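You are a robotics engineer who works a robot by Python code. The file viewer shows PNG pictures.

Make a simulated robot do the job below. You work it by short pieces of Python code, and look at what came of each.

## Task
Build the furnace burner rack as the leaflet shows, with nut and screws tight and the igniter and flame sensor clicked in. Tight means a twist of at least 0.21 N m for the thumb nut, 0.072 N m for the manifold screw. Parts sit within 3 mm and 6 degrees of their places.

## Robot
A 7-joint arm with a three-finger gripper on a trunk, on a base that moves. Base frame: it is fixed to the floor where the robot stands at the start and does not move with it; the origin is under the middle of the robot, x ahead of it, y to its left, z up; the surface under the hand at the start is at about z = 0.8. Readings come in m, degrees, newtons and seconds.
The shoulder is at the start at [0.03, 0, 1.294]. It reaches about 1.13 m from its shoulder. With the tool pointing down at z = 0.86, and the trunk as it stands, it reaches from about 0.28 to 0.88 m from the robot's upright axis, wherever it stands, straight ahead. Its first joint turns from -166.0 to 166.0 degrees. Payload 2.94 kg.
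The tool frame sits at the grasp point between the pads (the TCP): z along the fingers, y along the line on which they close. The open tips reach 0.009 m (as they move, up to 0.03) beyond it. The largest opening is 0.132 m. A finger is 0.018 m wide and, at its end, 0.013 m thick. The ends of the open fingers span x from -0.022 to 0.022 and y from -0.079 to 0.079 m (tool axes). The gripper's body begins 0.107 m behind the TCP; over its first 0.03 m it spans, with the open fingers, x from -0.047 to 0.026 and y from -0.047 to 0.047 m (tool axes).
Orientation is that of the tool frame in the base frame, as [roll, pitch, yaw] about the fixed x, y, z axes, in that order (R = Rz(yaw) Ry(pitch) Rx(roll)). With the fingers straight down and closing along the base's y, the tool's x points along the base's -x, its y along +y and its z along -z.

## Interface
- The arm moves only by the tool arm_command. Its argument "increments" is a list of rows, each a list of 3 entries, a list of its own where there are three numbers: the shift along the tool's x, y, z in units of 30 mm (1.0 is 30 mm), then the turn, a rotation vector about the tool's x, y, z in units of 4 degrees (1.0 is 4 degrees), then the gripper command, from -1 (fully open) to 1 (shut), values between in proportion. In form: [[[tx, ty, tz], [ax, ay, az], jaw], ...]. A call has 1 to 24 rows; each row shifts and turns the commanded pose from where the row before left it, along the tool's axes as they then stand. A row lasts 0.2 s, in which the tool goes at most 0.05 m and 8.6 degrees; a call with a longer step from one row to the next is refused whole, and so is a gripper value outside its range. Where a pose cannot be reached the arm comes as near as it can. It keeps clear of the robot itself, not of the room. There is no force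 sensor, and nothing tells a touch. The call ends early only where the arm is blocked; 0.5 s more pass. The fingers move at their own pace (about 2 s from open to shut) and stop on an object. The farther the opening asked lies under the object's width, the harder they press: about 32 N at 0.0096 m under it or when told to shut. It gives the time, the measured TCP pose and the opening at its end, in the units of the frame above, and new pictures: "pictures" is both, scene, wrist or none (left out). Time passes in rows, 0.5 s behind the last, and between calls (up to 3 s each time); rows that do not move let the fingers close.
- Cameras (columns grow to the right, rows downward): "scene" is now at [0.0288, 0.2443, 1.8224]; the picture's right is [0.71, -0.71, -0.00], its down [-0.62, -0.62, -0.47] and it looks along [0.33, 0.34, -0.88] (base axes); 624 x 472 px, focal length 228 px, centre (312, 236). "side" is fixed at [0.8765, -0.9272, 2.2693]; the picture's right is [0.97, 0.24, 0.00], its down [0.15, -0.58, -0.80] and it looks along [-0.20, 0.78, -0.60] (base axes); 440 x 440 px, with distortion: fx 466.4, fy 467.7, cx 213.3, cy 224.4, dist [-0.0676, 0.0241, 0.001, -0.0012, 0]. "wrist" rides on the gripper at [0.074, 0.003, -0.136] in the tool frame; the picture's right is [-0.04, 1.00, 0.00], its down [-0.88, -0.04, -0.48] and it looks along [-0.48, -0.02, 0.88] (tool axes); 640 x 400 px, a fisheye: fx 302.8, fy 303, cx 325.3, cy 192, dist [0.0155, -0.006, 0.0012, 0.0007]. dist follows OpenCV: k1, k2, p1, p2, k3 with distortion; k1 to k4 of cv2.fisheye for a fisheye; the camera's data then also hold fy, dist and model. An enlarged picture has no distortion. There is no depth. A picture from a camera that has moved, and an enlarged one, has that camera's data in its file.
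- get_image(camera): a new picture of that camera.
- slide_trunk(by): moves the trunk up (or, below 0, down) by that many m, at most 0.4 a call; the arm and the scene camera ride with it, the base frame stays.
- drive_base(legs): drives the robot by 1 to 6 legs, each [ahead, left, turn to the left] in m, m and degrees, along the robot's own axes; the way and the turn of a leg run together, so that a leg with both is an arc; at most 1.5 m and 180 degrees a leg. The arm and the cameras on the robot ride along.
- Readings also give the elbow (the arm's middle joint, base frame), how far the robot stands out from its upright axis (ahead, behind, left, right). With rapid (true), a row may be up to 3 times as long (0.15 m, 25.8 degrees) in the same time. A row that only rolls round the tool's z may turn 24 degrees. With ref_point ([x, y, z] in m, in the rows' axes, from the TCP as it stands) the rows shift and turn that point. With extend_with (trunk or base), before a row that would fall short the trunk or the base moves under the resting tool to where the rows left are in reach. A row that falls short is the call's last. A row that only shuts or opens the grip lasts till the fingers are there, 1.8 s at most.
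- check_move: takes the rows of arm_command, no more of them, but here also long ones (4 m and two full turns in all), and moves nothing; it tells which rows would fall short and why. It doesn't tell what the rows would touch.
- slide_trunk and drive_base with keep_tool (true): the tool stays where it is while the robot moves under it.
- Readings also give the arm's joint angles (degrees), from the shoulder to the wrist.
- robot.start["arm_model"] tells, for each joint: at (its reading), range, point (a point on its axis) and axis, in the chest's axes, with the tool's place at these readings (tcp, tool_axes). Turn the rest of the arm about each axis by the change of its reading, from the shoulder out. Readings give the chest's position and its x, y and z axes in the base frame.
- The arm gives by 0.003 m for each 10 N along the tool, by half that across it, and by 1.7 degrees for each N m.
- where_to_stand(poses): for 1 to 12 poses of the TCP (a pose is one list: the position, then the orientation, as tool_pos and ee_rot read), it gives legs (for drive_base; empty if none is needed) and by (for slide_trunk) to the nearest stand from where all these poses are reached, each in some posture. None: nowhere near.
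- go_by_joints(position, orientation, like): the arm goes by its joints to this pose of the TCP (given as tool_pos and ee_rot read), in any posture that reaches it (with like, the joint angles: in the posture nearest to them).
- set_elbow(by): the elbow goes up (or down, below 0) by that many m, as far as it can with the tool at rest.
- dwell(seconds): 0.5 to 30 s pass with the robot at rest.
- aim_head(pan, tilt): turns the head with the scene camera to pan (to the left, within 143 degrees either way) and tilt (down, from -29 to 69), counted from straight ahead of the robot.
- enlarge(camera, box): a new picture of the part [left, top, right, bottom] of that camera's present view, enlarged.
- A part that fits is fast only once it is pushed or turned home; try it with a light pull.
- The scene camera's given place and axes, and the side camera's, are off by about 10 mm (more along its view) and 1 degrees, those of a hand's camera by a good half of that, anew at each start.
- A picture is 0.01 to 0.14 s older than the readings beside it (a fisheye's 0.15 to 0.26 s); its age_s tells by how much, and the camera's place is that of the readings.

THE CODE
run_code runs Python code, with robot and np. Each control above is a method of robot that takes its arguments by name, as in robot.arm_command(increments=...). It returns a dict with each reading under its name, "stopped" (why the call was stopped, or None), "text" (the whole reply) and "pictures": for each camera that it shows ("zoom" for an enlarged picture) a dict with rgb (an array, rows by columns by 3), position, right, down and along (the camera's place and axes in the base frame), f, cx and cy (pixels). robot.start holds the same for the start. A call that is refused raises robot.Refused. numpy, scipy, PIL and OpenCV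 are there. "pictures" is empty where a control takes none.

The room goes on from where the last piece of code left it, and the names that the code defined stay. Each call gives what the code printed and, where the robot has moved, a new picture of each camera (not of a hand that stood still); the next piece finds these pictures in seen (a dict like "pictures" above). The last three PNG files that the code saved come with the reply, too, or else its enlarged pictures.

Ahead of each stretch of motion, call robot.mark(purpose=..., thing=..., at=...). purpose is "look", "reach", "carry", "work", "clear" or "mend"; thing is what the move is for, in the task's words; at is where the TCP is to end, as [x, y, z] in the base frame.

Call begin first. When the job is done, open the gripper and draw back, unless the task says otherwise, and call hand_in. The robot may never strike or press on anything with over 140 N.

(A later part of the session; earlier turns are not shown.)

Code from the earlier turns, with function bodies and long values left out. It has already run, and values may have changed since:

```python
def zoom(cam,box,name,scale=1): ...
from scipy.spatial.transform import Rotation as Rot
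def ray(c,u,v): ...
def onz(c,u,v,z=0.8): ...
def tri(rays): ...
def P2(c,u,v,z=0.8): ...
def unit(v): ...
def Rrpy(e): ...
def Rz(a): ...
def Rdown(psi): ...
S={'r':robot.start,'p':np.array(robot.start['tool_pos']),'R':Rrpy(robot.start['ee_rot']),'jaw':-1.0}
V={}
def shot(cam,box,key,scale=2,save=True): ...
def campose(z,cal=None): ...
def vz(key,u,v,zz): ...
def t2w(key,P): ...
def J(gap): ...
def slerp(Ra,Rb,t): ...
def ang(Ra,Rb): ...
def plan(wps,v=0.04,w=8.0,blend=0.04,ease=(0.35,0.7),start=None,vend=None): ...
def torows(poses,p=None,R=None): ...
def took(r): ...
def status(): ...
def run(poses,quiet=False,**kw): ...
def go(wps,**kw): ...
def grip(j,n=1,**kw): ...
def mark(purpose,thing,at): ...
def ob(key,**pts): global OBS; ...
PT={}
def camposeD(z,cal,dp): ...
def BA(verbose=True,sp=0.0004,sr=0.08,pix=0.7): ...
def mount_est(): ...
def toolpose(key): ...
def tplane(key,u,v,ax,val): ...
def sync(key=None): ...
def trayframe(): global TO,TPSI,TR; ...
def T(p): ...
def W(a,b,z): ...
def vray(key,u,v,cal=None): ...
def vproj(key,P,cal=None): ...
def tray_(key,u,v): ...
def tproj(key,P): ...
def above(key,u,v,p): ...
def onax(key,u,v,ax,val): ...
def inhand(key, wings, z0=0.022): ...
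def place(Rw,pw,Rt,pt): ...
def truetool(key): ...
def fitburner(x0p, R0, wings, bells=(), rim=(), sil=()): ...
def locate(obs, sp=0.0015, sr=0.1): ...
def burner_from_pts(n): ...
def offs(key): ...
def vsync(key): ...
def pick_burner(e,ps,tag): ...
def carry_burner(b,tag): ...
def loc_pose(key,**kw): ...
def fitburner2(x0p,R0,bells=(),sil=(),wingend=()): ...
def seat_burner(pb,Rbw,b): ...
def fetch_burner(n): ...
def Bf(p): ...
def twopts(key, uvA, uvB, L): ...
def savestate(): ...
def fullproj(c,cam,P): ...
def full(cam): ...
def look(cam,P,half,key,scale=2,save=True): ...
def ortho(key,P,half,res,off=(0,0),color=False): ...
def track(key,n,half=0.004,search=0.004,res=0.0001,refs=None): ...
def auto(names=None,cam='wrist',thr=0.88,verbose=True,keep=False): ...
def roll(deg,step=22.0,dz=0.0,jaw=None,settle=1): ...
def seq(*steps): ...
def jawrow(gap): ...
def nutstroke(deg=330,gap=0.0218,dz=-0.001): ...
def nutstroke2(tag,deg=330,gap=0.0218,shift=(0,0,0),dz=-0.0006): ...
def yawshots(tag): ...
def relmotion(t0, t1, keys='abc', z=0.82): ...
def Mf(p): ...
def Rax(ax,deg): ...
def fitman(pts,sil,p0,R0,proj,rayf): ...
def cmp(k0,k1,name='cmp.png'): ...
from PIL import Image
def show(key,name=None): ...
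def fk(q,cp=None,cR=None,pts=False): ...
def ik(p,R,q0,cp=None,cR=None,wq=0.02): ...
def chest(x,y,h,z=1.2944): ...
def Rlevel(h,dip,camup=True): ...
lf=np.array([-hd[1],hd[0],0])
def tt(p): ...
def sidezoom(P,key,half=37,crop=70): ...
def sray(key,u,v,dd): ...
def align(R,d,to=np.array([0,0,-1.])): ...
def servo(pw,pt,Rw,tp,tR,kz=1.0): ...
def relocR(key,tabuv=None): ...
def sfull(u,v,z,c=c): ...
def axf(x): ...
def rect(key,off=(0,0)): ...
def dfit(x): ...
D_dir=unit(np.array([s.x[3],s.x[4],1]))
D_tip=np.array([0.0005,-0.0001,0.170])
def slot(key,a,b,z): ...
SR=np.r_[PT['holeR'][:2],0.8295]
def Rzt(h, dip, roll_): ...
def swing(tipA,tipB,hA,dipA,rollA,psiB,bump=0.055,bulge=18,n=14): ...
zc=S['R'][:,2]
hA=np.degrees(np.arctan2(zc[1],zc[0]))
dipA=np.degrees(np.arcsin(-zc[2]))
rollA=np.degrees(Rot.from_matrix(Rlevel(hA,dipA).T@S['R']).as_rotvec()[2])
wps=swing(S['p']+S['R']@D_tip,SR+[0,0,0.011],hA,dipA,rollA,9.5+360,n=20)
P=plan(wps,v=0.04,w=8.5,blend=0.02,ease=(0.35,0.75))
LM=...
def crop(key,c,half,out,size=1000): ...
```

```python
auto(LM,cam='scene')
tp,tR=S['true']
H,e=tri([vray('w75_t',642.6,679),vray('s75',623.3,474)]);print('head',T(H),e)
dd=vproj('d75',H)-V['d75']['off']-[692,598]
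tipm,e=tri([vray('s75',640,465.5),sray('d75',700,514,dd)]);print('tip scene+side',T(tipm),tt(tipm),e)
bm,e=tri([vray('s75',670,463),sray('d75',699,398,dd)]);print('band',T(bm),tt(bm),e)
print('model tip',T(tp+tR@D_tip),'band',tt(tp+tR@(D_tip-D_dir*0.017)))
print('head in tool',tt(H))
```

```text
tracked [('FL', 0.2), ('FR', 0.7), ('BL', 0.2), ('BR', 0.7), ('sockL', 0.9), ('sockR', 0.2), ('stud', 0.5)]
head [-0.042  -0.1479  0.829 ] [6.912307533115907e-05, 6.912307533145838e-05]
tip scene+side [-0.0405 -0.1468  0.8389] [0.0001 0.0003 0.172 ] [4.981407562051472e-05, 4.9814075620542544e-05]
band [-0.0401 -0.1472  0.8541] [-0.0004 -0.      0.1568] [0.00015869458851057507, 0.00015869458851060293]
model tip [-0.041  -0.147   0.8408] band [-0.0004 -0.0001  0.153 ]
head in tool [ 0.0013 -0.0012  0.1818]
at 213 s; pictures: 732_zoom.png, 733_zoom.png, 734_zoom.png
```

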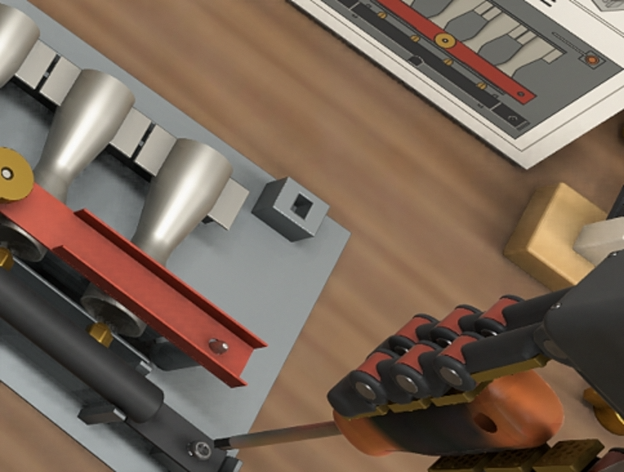

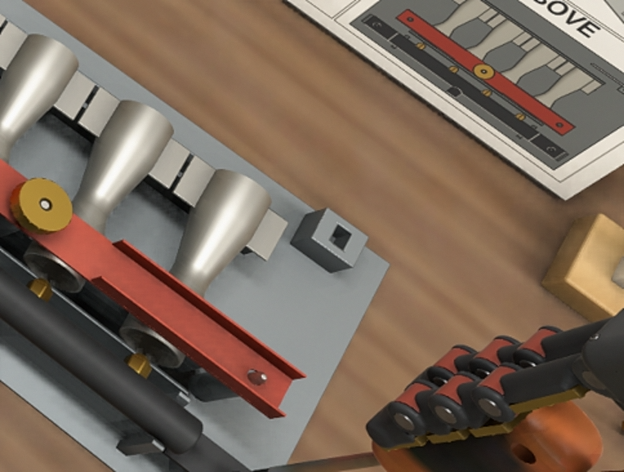

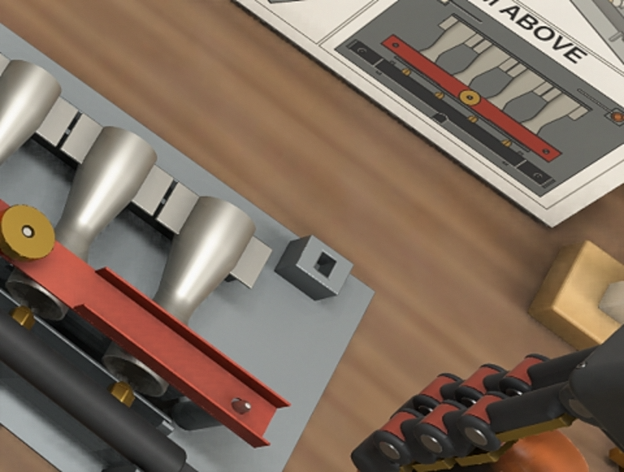

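```python
D_tip=np.array([0.0003,0.0,0.172])
d=(H-(tp+tR@D_tip));print(d)
c1=S['p']+d*[1,1,0]+[0,0,-0.006];c2=S['p']+d+[0,0,-0.0045]
mark('work','manifold screw',c2)
P=plan([(c1,None,None),(c2,None,None)],v=0.003,blend=0.002,ease=(0.7,))
run(P+[P[-1]]*3)
def tipviews(tag,hole,zc=0.826):
    c=np.r_[PT[hole][:2],zc]
    look('wrist',c,54,'w'+tag,save=False);look('scene',c,52,'s'+tag,save=False);sidezoom(PT[hole]+[0,0,0.045],'d'+tag)
    ims=[]
    for k,h in (('w'+tag,100),('s'+tag,60)):
        z=V[k];im=Image.fromarray(z['rgb']);im=im.resize((im.width*2,im.height*2),Image.LANCZOS);u,v=vproj(k,c).round().astype(int);z['crop']=(u-h,v-h,600/(2*h))
        ims.append(im.crop((u-h,v-h,u+h,v+h)).resize((600,600),Image.LANCZOS))
    ims.append(Image.open('d'+tag+'.png').crop((540,460,840,760)).resize((600,600),Image.LANCZOS))
    import os;os.remove('d'+tag+'.png')
    out=Image.new('RGB',(1800,600))
    for i,m in enumerate(ims):out.paste(m,(600*i,0))
    out.save('t'+tag+'.png')
auto(LM,thr=0.85);tp,tR=S['true'];print('tip',T(tp+tR@D_tip))
tipviews('76','holeR')
```

```text
[-0.0007 -0.0014 -0.0098]
9 rows
t 214.5 pos [0.2884, 0.6784, 0.9986] rot [-179.9, 0.1, -170.5] gap 0.0313 j [15.5, 27.1, 16.2, 113.2, 0.1, 23.2, -4.0] stop None
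  meas-cmd mm [-0.3101  0.4849  2.423 ] deg [-0.0821 -0.1151 -0.0001] base [-0.2323, 0.6196, 21.0] chest z 1.2959
tracked [('FL', 0.6), ('FR', 2.0), ('BL', 1.8), ('sockL', 2.7), ('pinL', 1.2), ('headHole', 0.2), ('rivet2', 1.4)]
true-cmd [-0.1407  1.7174  1.7229] [-0.1006 -0.1267  0.0131]
  true TCP in tray [-0.042  -0.1472  0.9979]
tip [-0.0421 -0.1475  0.8259]
at 215 s; pictures: scene, wrist, side, t76.png
```

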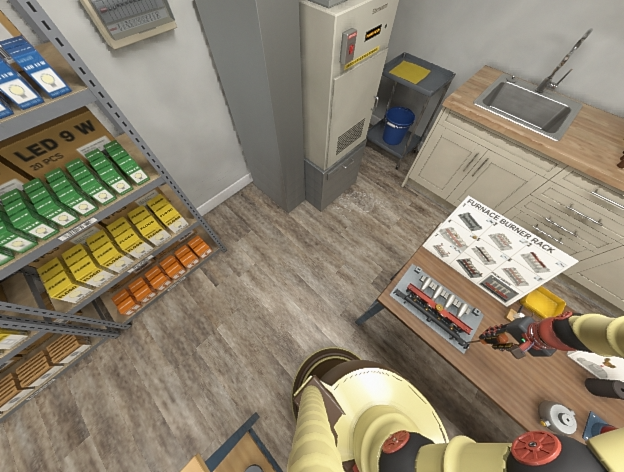

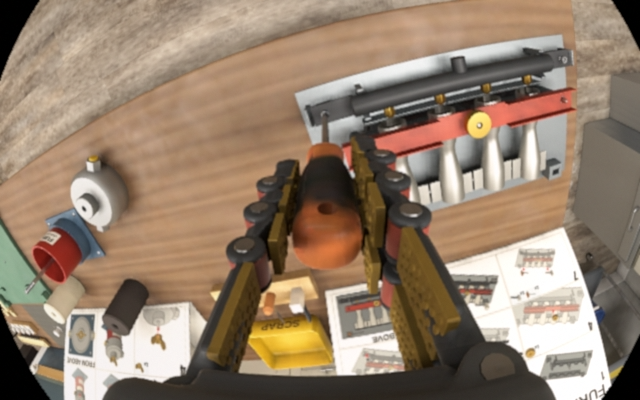

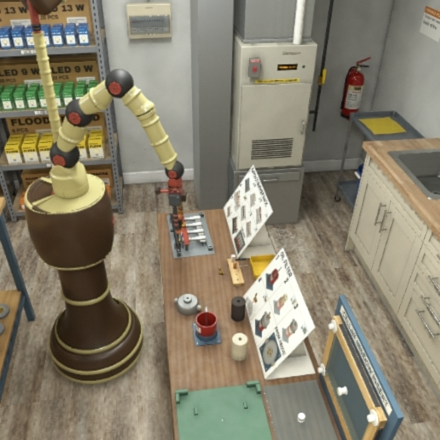

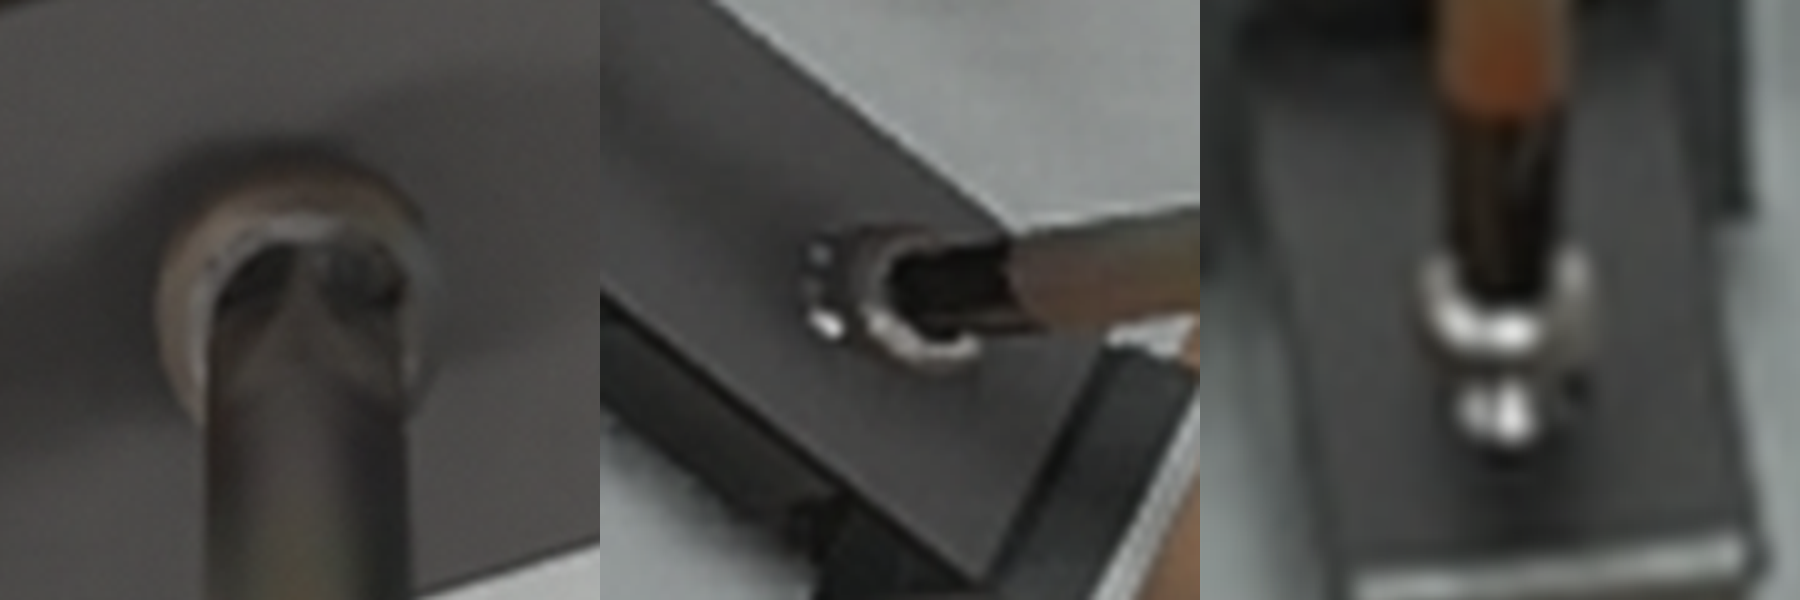

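```python
P=seq(lambda:[(S['p']+[0,0,-0.0012],S['R'],S['jaw'])],lambda:roll(150,step=18,dz=-0.0005,settle=3))
run(P)
auto(LM,thr=0.85);tp,tR=S['true'];print('tip',T(tp+tR@D_tip))
tipviews('77','holeR')
```

```text
14 rows
t 217.4 pos [0.2886, 0.6787, 0.9984] rot [-179.9, 0.2, 39.8] gap 0.0313 j [15.5, 25.8, 18.9, 111.3, -0.1, 23.9, 145.9] stop None
  meas-cmd mm [-0.1101  0.7849  3.923 ] deg [-0.0506  0.2178  0.2998] base [-0.2323, 0.6196, 21.0] chest z 1.2959
tracked [('FL', 0.2), ('FR', 2.3), ('pinL', 1.1), ('headHole', 1.5), ('rivet2', 2.9)]
true-cmd [0.3002 0.7383 3.021 ] [-0.1028  0.0124  0.1761]
  true TCP in tray [-0.042  -0.1482  0.9975]
tip [-0.0419 -0.1484  0.8255]
at 217 s; pictures: scene, wrist, side, t77.png
```

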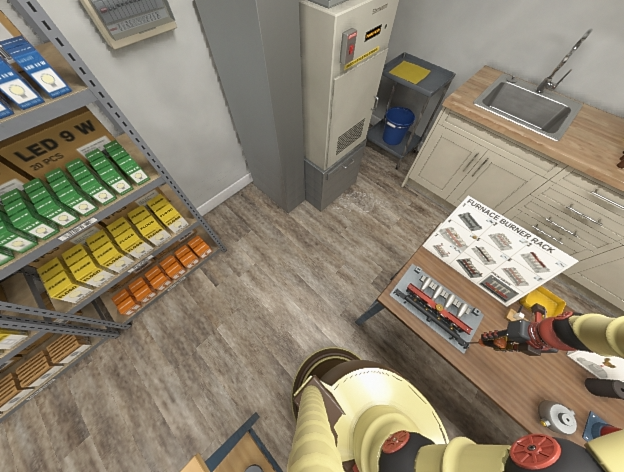

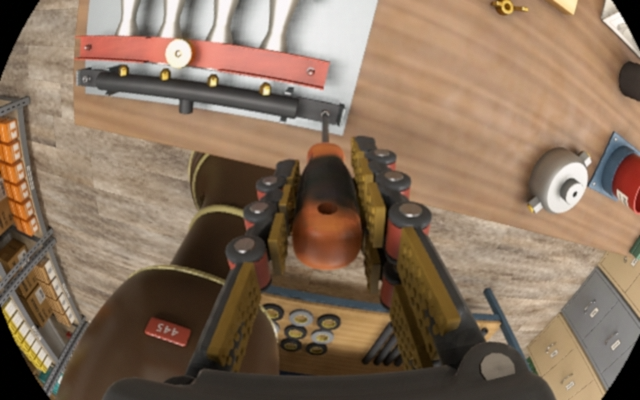

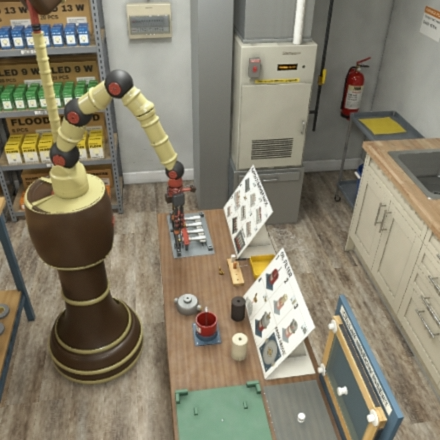

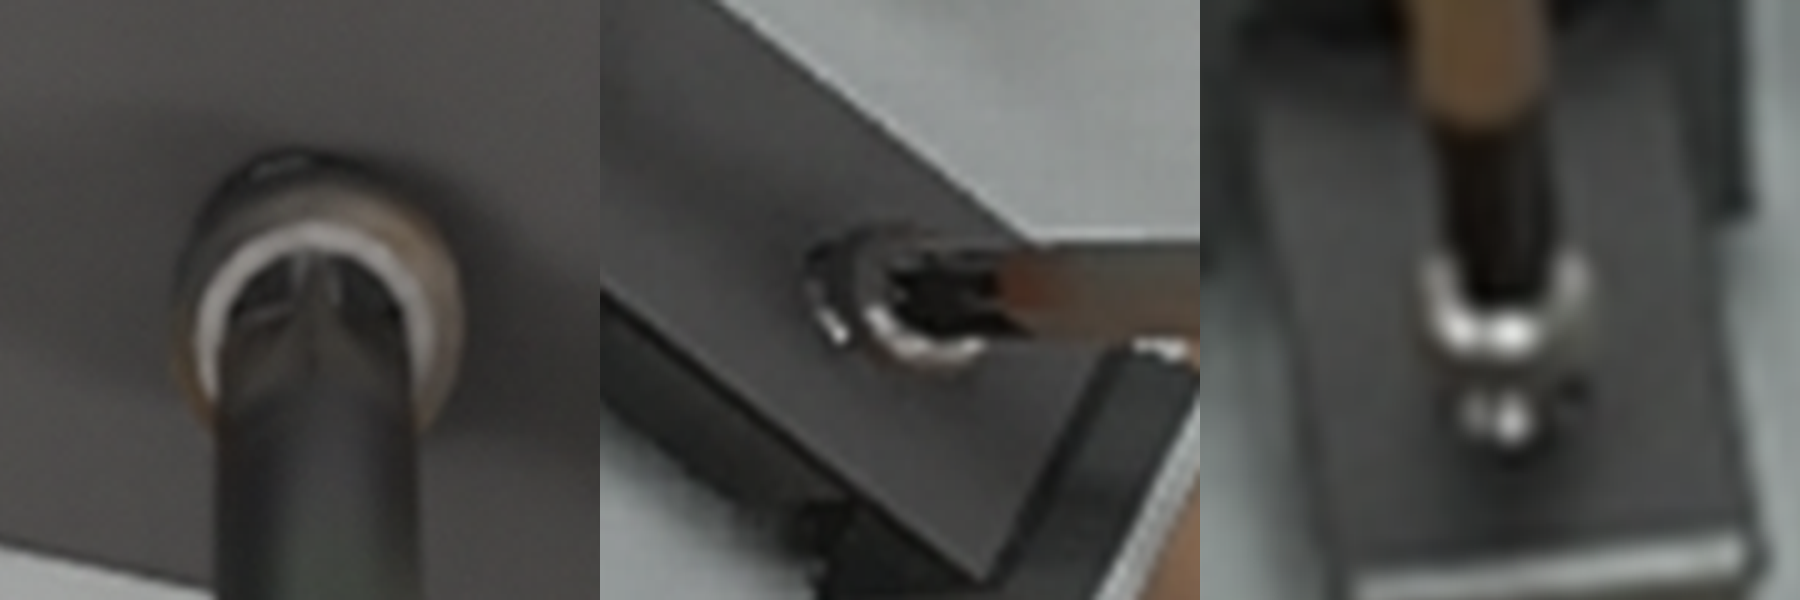

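```python
def vert(dz,n=2,xy=(0,0)):
    return [(S['p']+np.array([xy[0],xy[1],dz])*t,S['R'],S['jaw']) for t in np.linspace(0,1,n+1)[1:]]
run(seq(lambda:vert(0.008),lambda:roll(-270,step=23.5,settle=3)))
auto(LM,thr=0.85);tp,tR=S['true'];print('tip',T(tp+tR@D_tip))
tipviews('78','holeR')
```

```text
18 rows
t 221.1 pos [0.2865, 0.6787, 1.0013] rot [179.7, 0.1, -50.6] gap 0.0313 j [15.5, 23.0, 22.8, 109.3, 0.0, 24.9, -123.8] stop None
  meas-cmd mm [-2.2101  0.7849 -1.177 ] deg [-0.1134  0.2952 -0.0997] base [-0.2323, 0.6196, 21.0] chest z 1.296
tracked [('FL', 0.6), ('FR', 0.7), ('BR', 1.0), ('sockL', 2.7), ('sockR1', 0.3), ('sockR4', 0.9)]
true-cmd [ 0.0871  1.7418 -1.4163] [-0.1235  0.1963 -0.1183]
  true TCP in tray [-0.0418 -0.1472  1.0011]
tip [-0.0424 -0.1476  0.8291]
at 221 s; pictures: scene, wrist, side, t78.png
```

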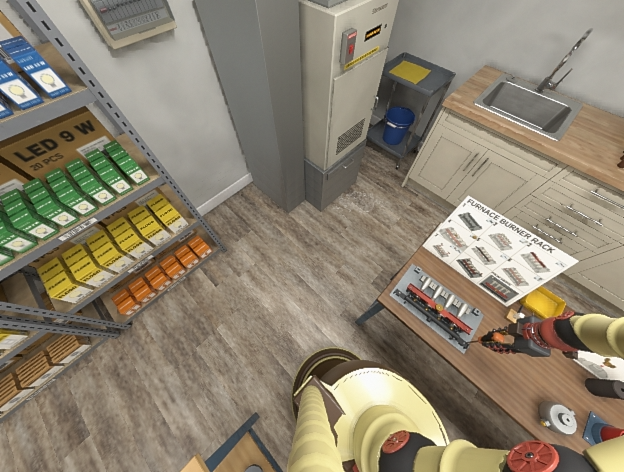

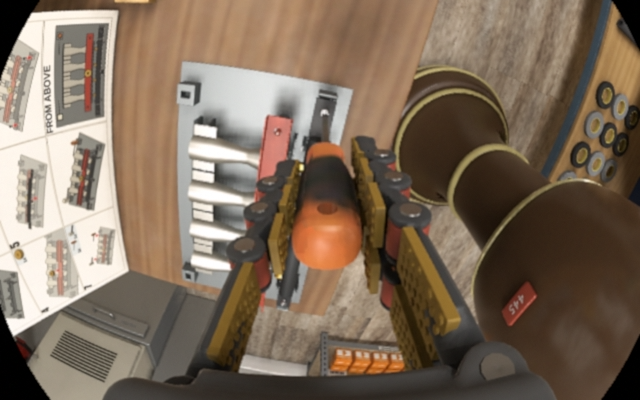

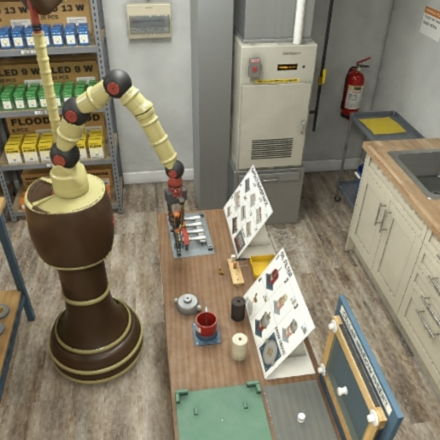

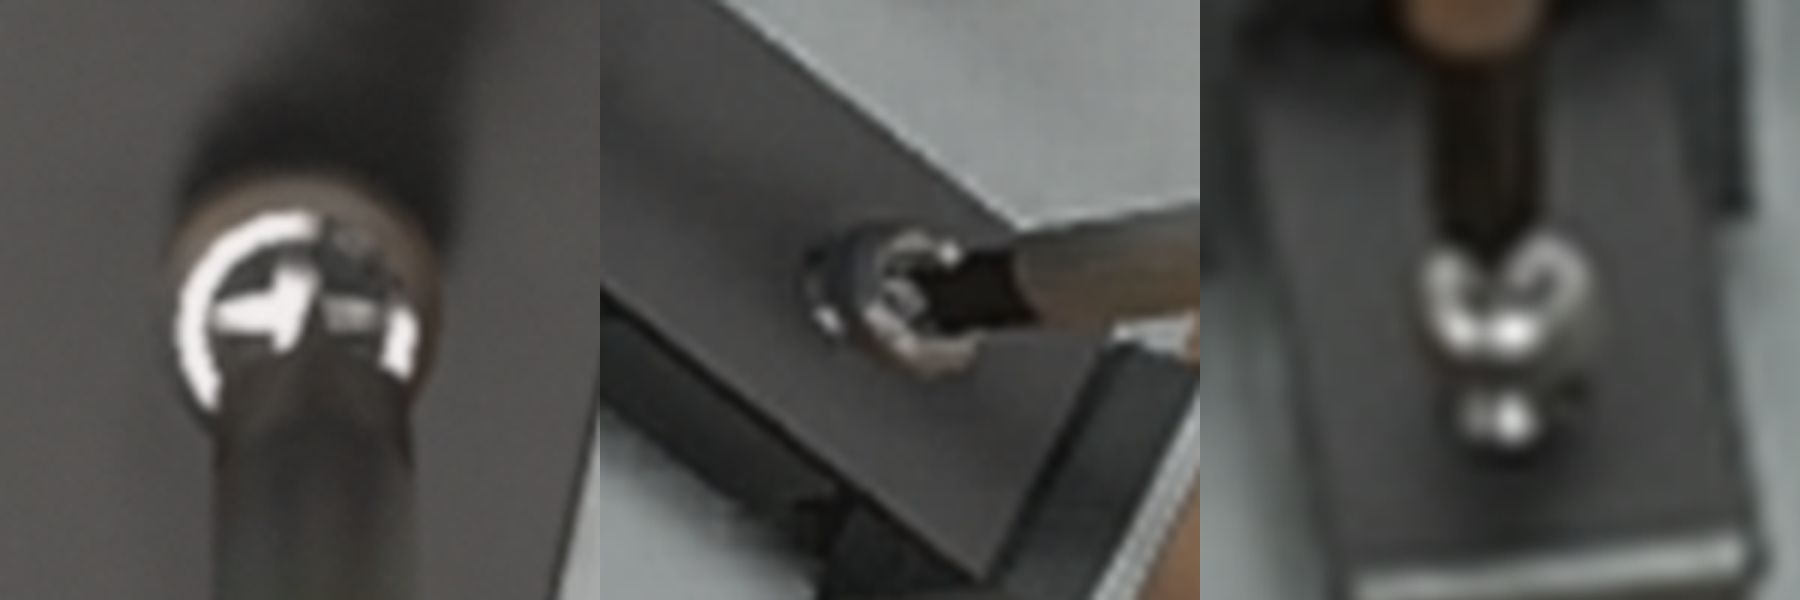

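```python
run(seq(lambda:vert(-0.008,n=3),lambda:roll(270,step=23.5,dz=-0.0007,settle=3)))
auto(LM,thr=0.85);tp,tR=S['true'];print('tip',T(tp+tR@D_tip))
tipviews('79','holeR')
```

```text
19 rows
t 225.0 pos [0.288, 0.6786, 0.9979] rot [-180.0, 0.3, 39.9] gap 0.0313 j [15.5, 21.9, 26.3, 106.5, -0.2, 25.4, 145.9] stop None
  meas-cmd mm [-0.7101  0.6849  4.123 ] deg [-0.1916  0.2308  0.4   ] base [-0.2323, 0.6196, 21.0] chest z 1.2949
tracked [('FL', 0.4), ('FR', 1.7), ('pinL', 0.7), ('headHole', 0.9)]
true-cmd [1.0207 1.4293 2.9578] [-0.1266  0.1688  0.3778]
  true TCP in tray [-0.0411 -0.1479  0.9967]
tip [-0.0414 -0.148   0.8247]
at 225 s; pictures: scene, wrist, side, t79.png
```

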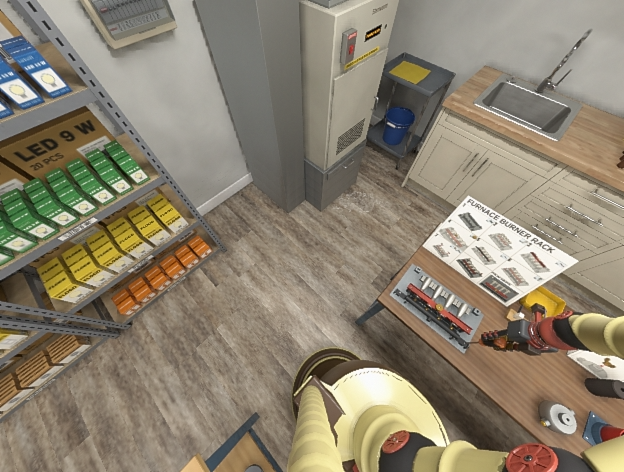

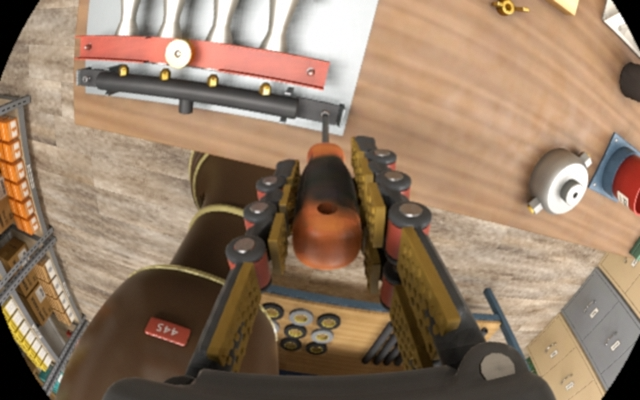

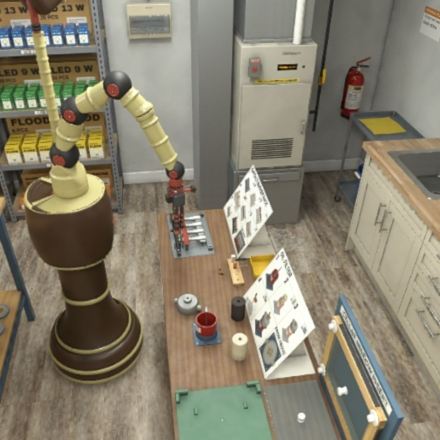

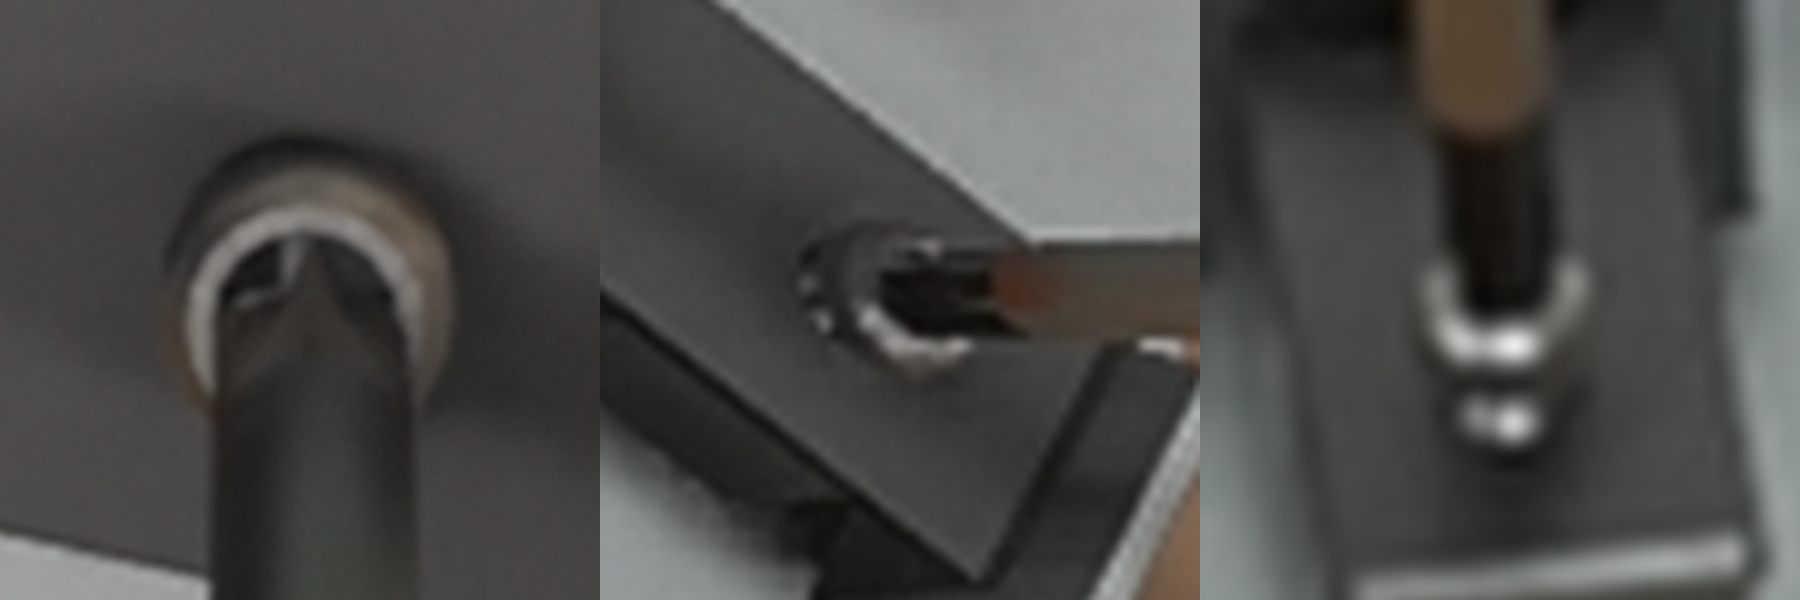

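```python
yawshots('y79')
def stroke(deg=270,back=270,lift=0.0088,extra=0.0,settle=3,dz=None):
    dz=-deg/360*0.001 if dz is None else dz
    return run(seq(lambda:vert(lift),lambda:roll(-back,step=23.7,settle=0),lambda:vert(-lift-extra,n=3),lambda:roll(deg,step=23.7,dz=dz,settle=settle)))
for tag in ('80','81'):
    stroke()
    yawshots('y'+tag);relmotion('y79','y'+tag)
    tipviews(tag,'holeR')
```

```text
34 rows
t 232.2 pos [0.2885, 0.6782, 0.9977] rot [179.8, 0.2, 39.9] gap 0.0313 j [15.4, 19.3, 31.0, 103.5, -0.4, 26.2, 146.2] stop None
  meas-cmd mm [-0.2101  0.2849  4.673 ] deg [-0.2816  0.0261  0.4003] base [-0.2323, 0.6196, 21.0] chest z 1.2958
moved mm [ 0.2514  0.5855 -0.6249] deg [-0.0931  0.0385 -0.0065] 64 0.5314663484579096
34 rows
t 239.3 pos [0.2885, 0.6778, 0.9961] rot [-180.0, 0.1, 40.0] gap 0.0313 j [15.5, 17.6, 34.2, 101.6, -0.2, 26.7, 145.8] stop None
  meas-cmd mm [-0.2101 -0.1151  3.823 ] deg [-0.0639  0.0769  0.5   ] base [-0.2323, 0.6196, 21.0] chest z 1.2975
moved mm [-0.3204 -0.0162 -1.1043] deg [ 0.0361 -0.0668  0.0964] 63 0.7771076203227922
at 239 s; pictures: scene, wrist, side, t80.png, t81.png
```

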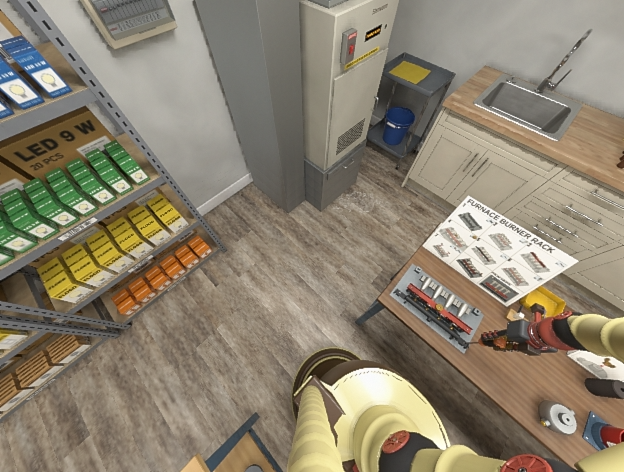

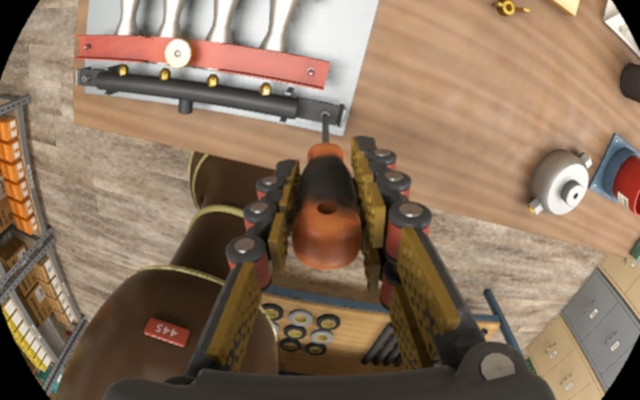

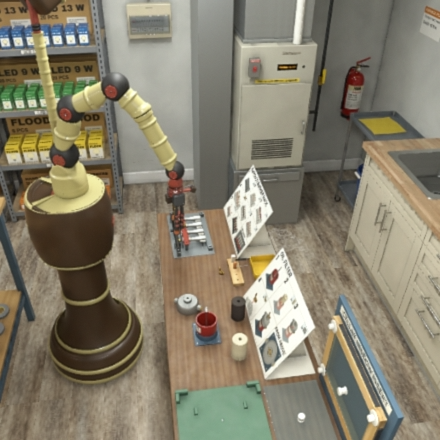

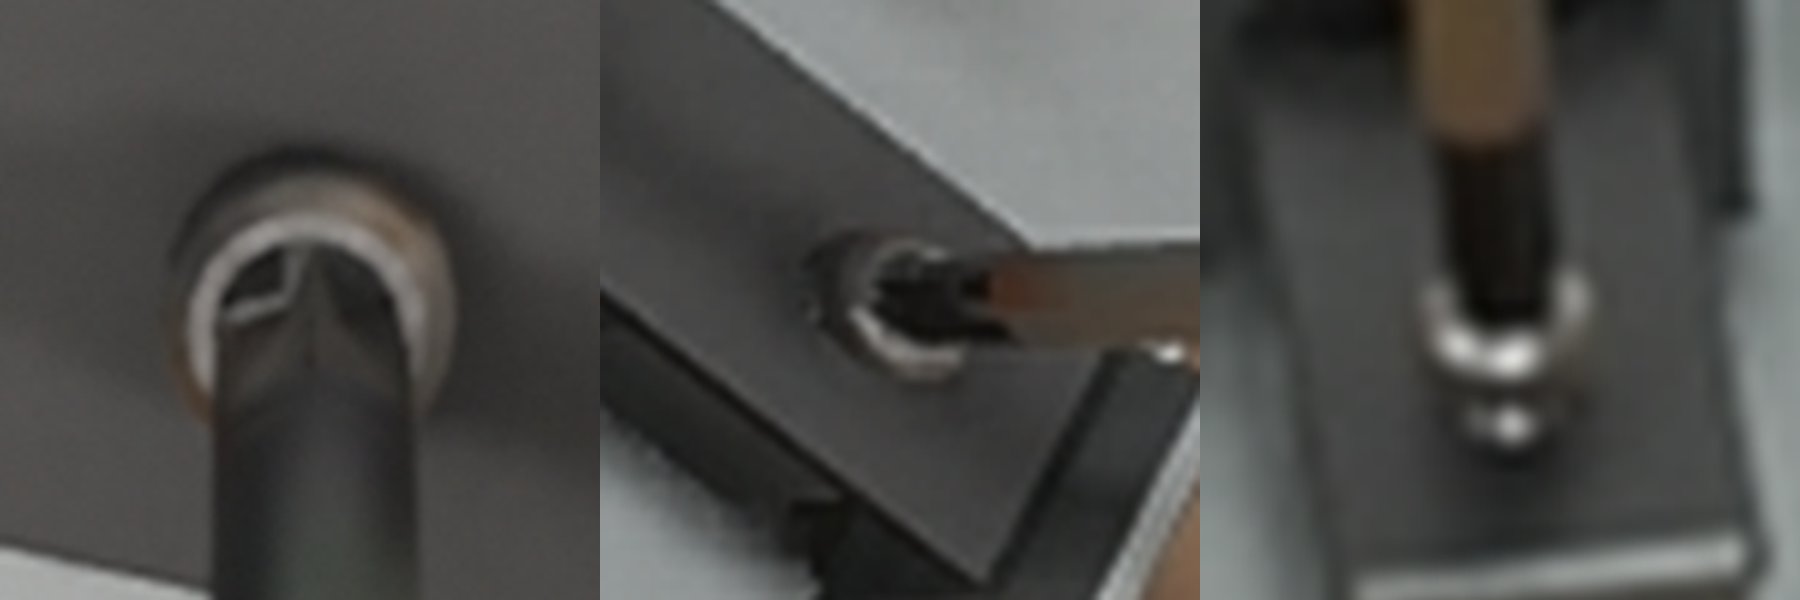

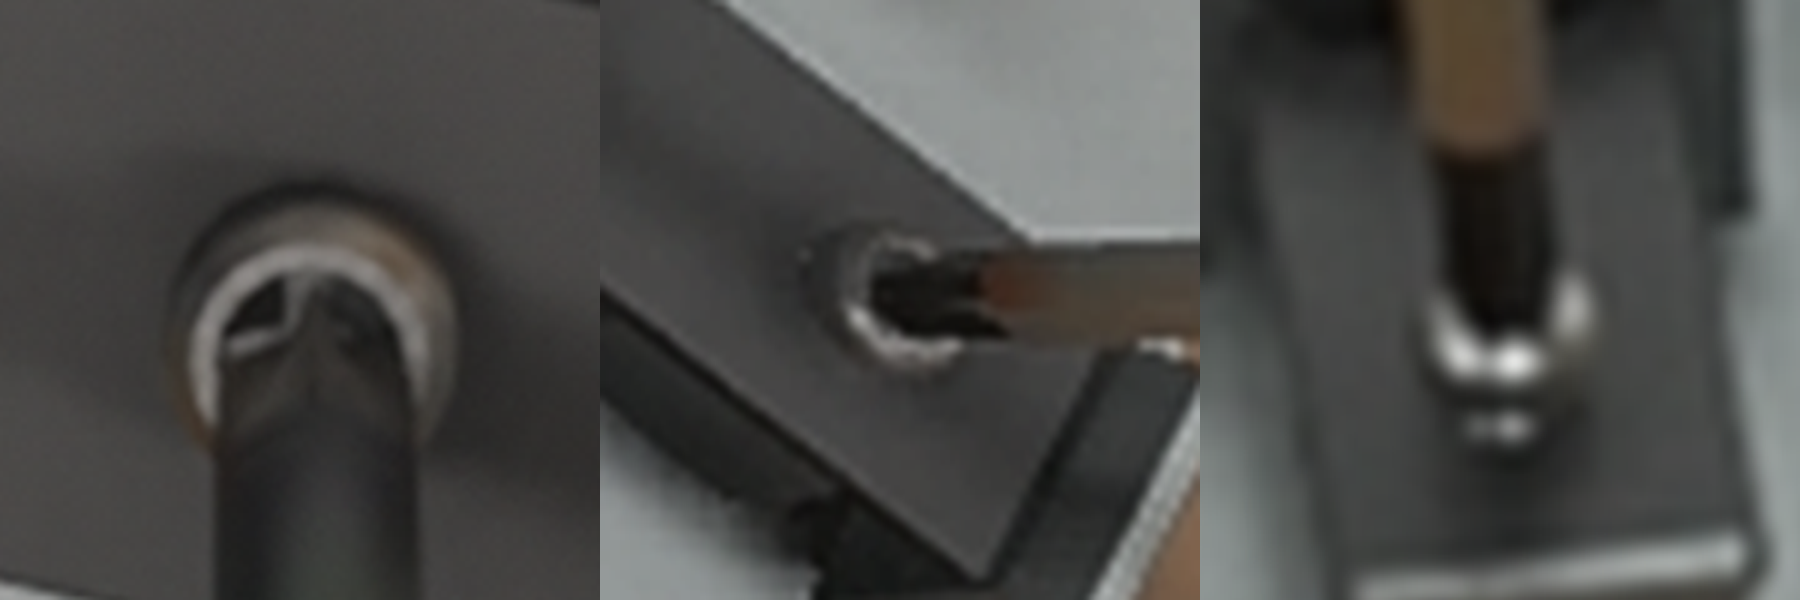

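```python
print('side px per mm z (x2 crop)',(vproj('d81',SR)-vproj('d81',SR+[0,0,0.001]))*2,'per mm b',(vproj('d81',SR)-vproj('d81',SR+TR[:,1]*0.001))*2)
crop('w71_r',(490,730),90,'c1')
stroke(dz=-0.0005)
yawshots('y82');relmotion('y79','y82');tipviews('82','holeR')
```

```text
side px per mm z (x2 crop) [ 0.9502 15.2185] per mm b [ 2.4984 12.6416]
34 rows
t 246.6 pos [0.2881, 0.6784, 0.9952] rot [179.8, 0.0, 39.7] gap 0.0313 j [15.4, 16.3, 36.3, 100.5, -0.2, 26.7, 146.2] stop None
  meas-cmd mm [-0.6101  0.4849  3.423 ] deg [-0.1541 -0.1275  0.2   ] base [-0.2323, 0.6196, 21.0] chest z 1.2967
moved mm [-0.0285  0.2363 -1.8316] deg [0.0541 0.0569 0.2091] 62 0.8214829996844308
at 247 s; pictures: scene, wrist, side, c1.png, t82.png
```

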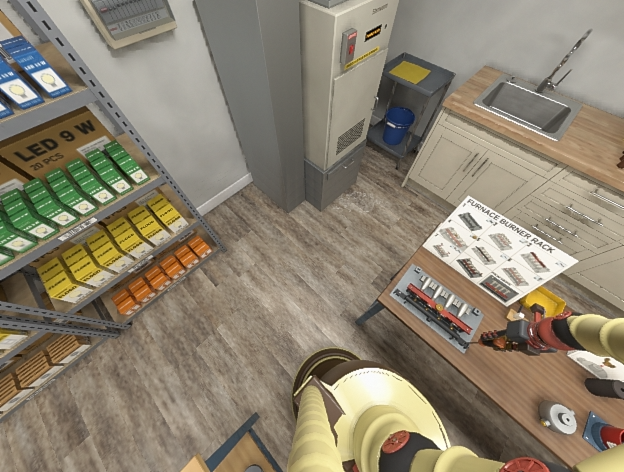

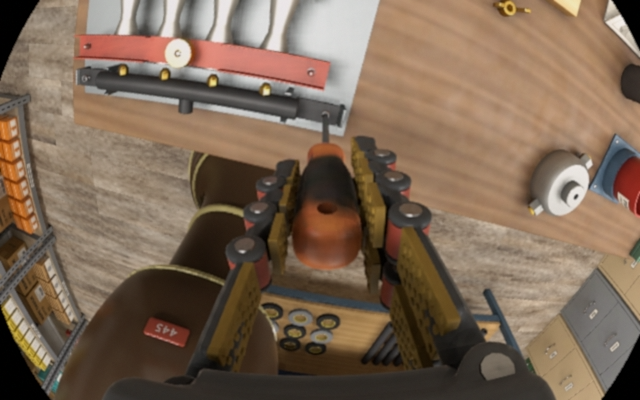

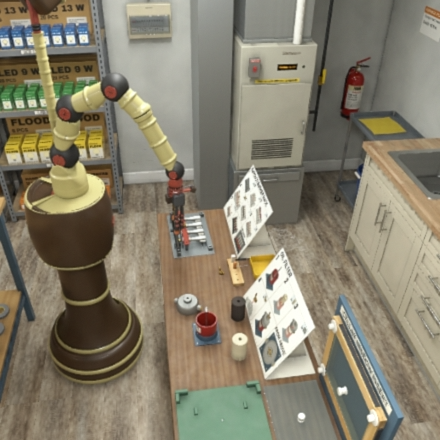

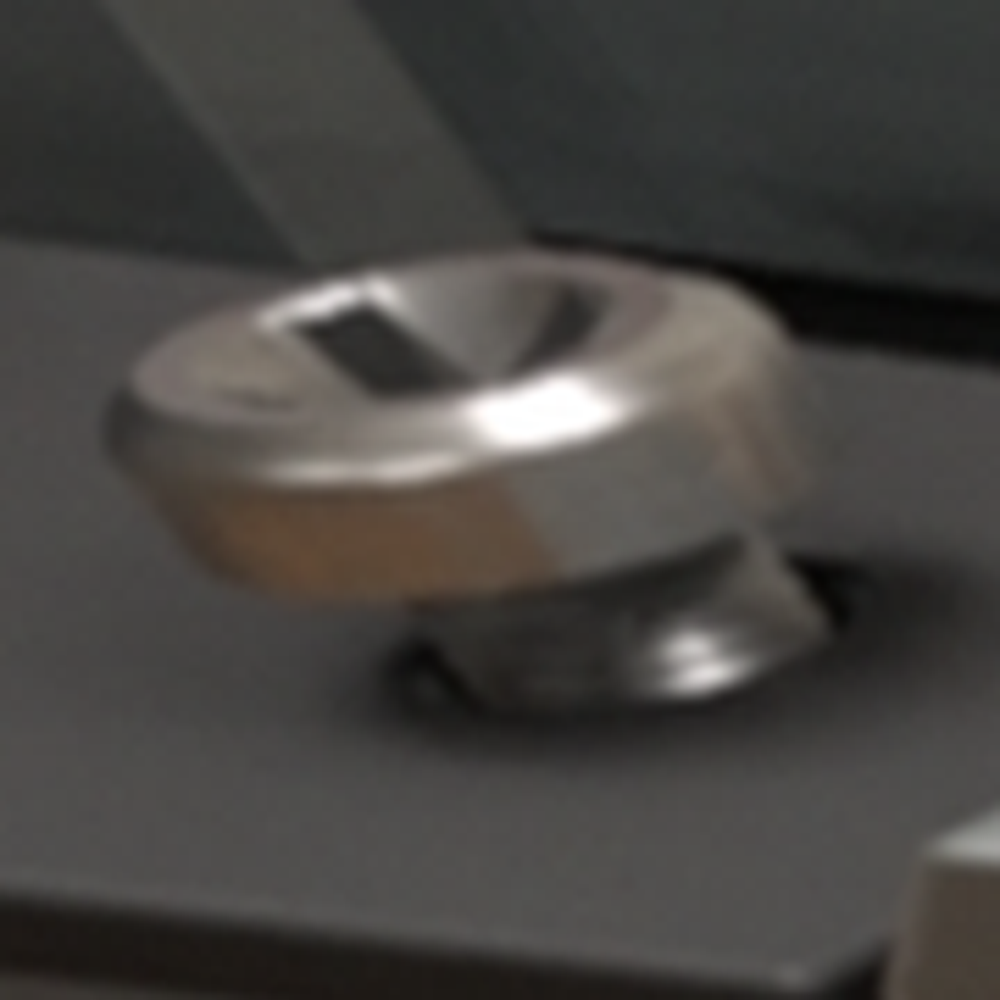

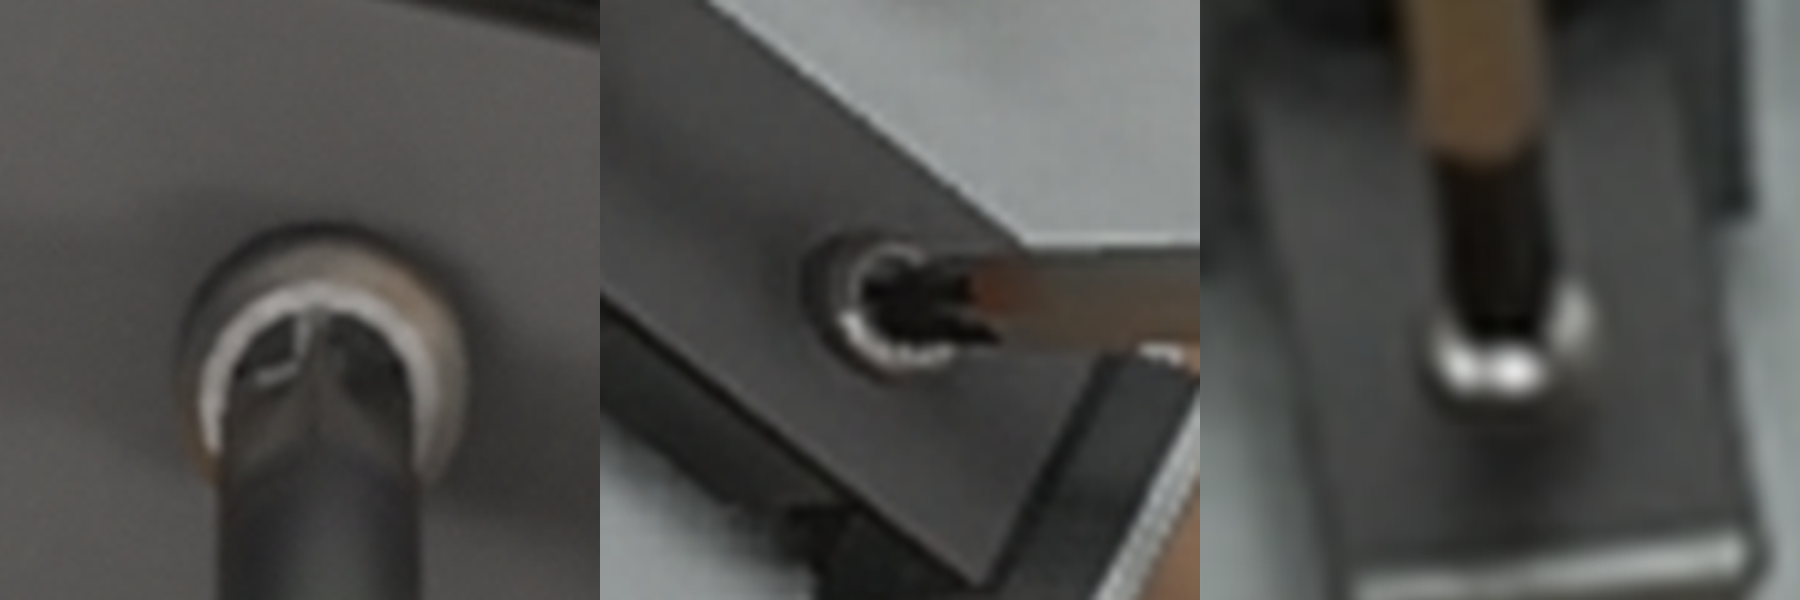

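```python
run(seq(lambda:vert(0.0088),lambda:roll(-270,step=23.7,settle=0),lambda:vert(-0.0088-0.0005,n=3),lambda:roll(180,step=23.7,dz=-0.0004,settle=3)))
auto(LM,thr=0.85);tp,tR=S['true'];print('tip',T(tp+tR@D_tip))
tipviews('83','holeR')
```

```text
30 rows
t 253.3 pos [0.2891, 0.6789, 0.9938] rot [-179.9, 0.3, 129.5] gap 0.0313 j [15.4, 15.7, 37.5, 99.5, -0.5, 27.1, 56.7] stop None
  meas-cmd mm [0.3899 0.9849 2.923 ] deg [-0.2951 -0.1137 -0.0003] base [-0.2323, 0.6196, 21.0] chest z 1.2973
tracked [('FR', 1.9), ('BR', 1.1), ('pinR', 0.8), ('headHole', 0.1), ('sockR1', 1.2), ('sockR2', 1.6), ('sockR3', 2.4), ('sockR4', 0.8), ('rivet2', 2.5)]
true-cmd [0.3267 2.2637 3.8173] [-0.3525  0.034  -0.0696]
  true TCP in tray [-0.0414 -0.1469  0.9947]
tip [-0.042  -0.1475  0.8227]
at 253 s; pictures: scene, wrist, side, t83.png
```

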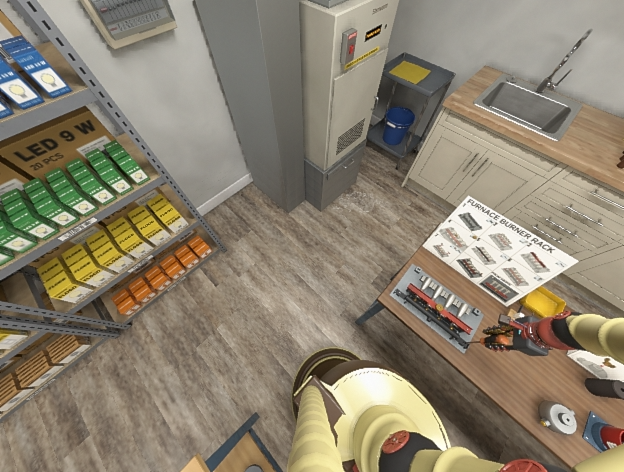

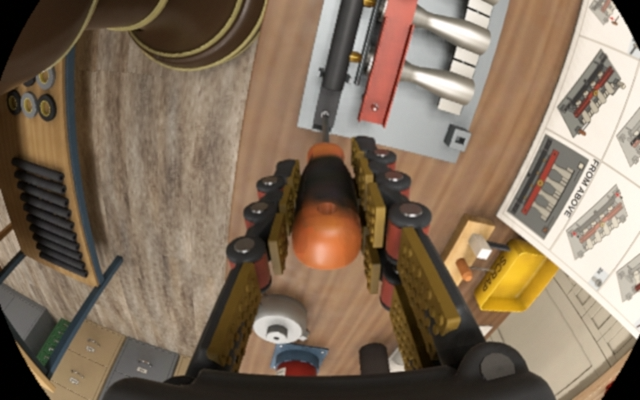

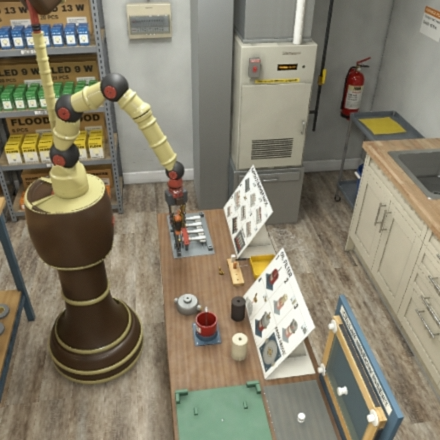

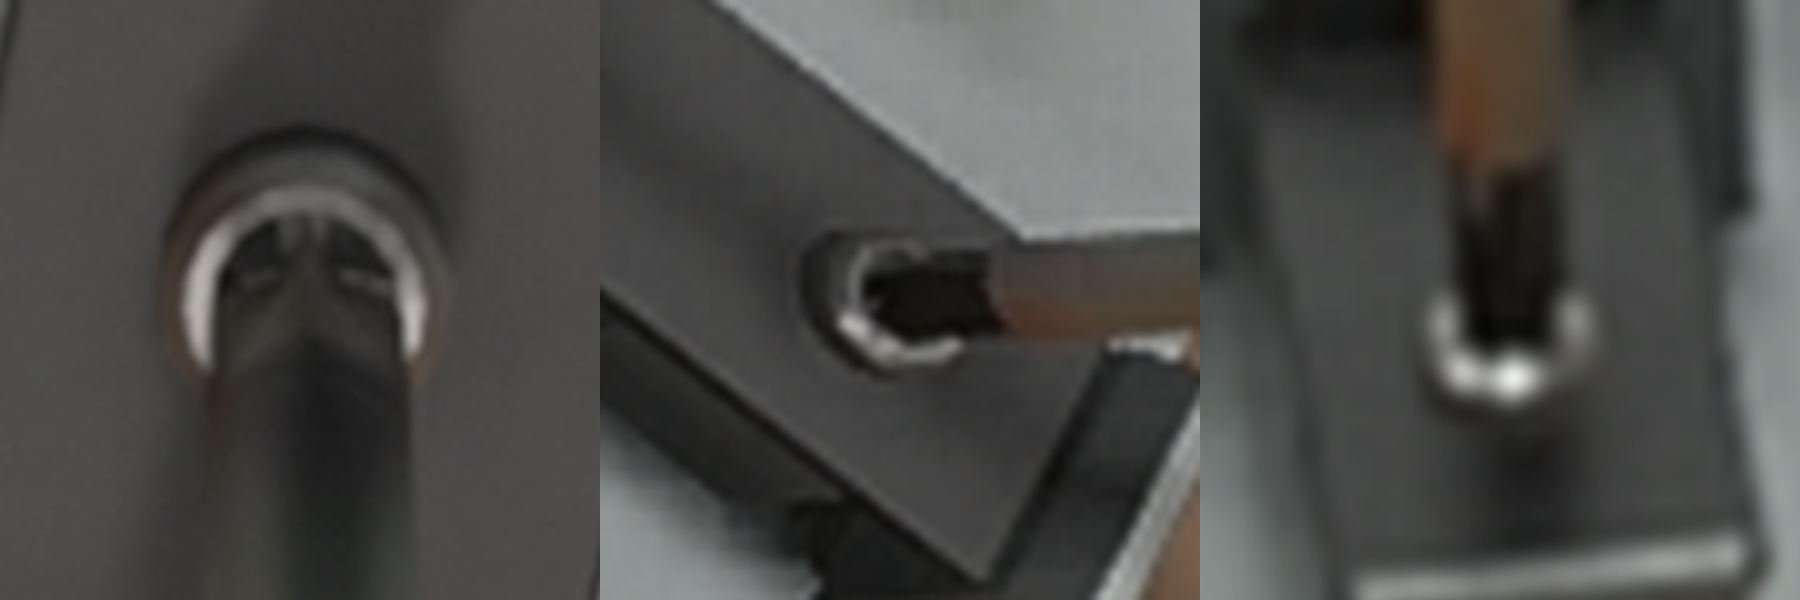

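```python
run(roll(90,step=22,dz=-0.0002,settle=3))
yawshots('y84');relmotion('y79','y84');relmotion('y82','y84');tipviews('84','holeR')
```

```text
8 rows
t 255.4 pos [0.2892, 0.6786, 0.9936] rot [-180.0, 0.3, 39.7] gap 0.0313 j [15.4, 15.8, 37.6, 99.2, -0.3, 27.5, 146.4] stop None
  meas-cmd mm [0.4899 0.6849 2.923 ] deg [-0.1912  0.2312  0.2   ] base [-0.2323, 0.6196, 21.0] chest z 1.2973
moved mm [ 0.0718  0.3721 -2.4821] deg [-0.0672  0.0762 -0.271 ] 64 0.4612315341208373
moved mm [ 0.1693  0.0892 -0.6711] deg [-0.1133  0.0375 -0.4827] 66 1.013001902559242
at 255 s; pictures: scene, wrist, side, t84.png
```

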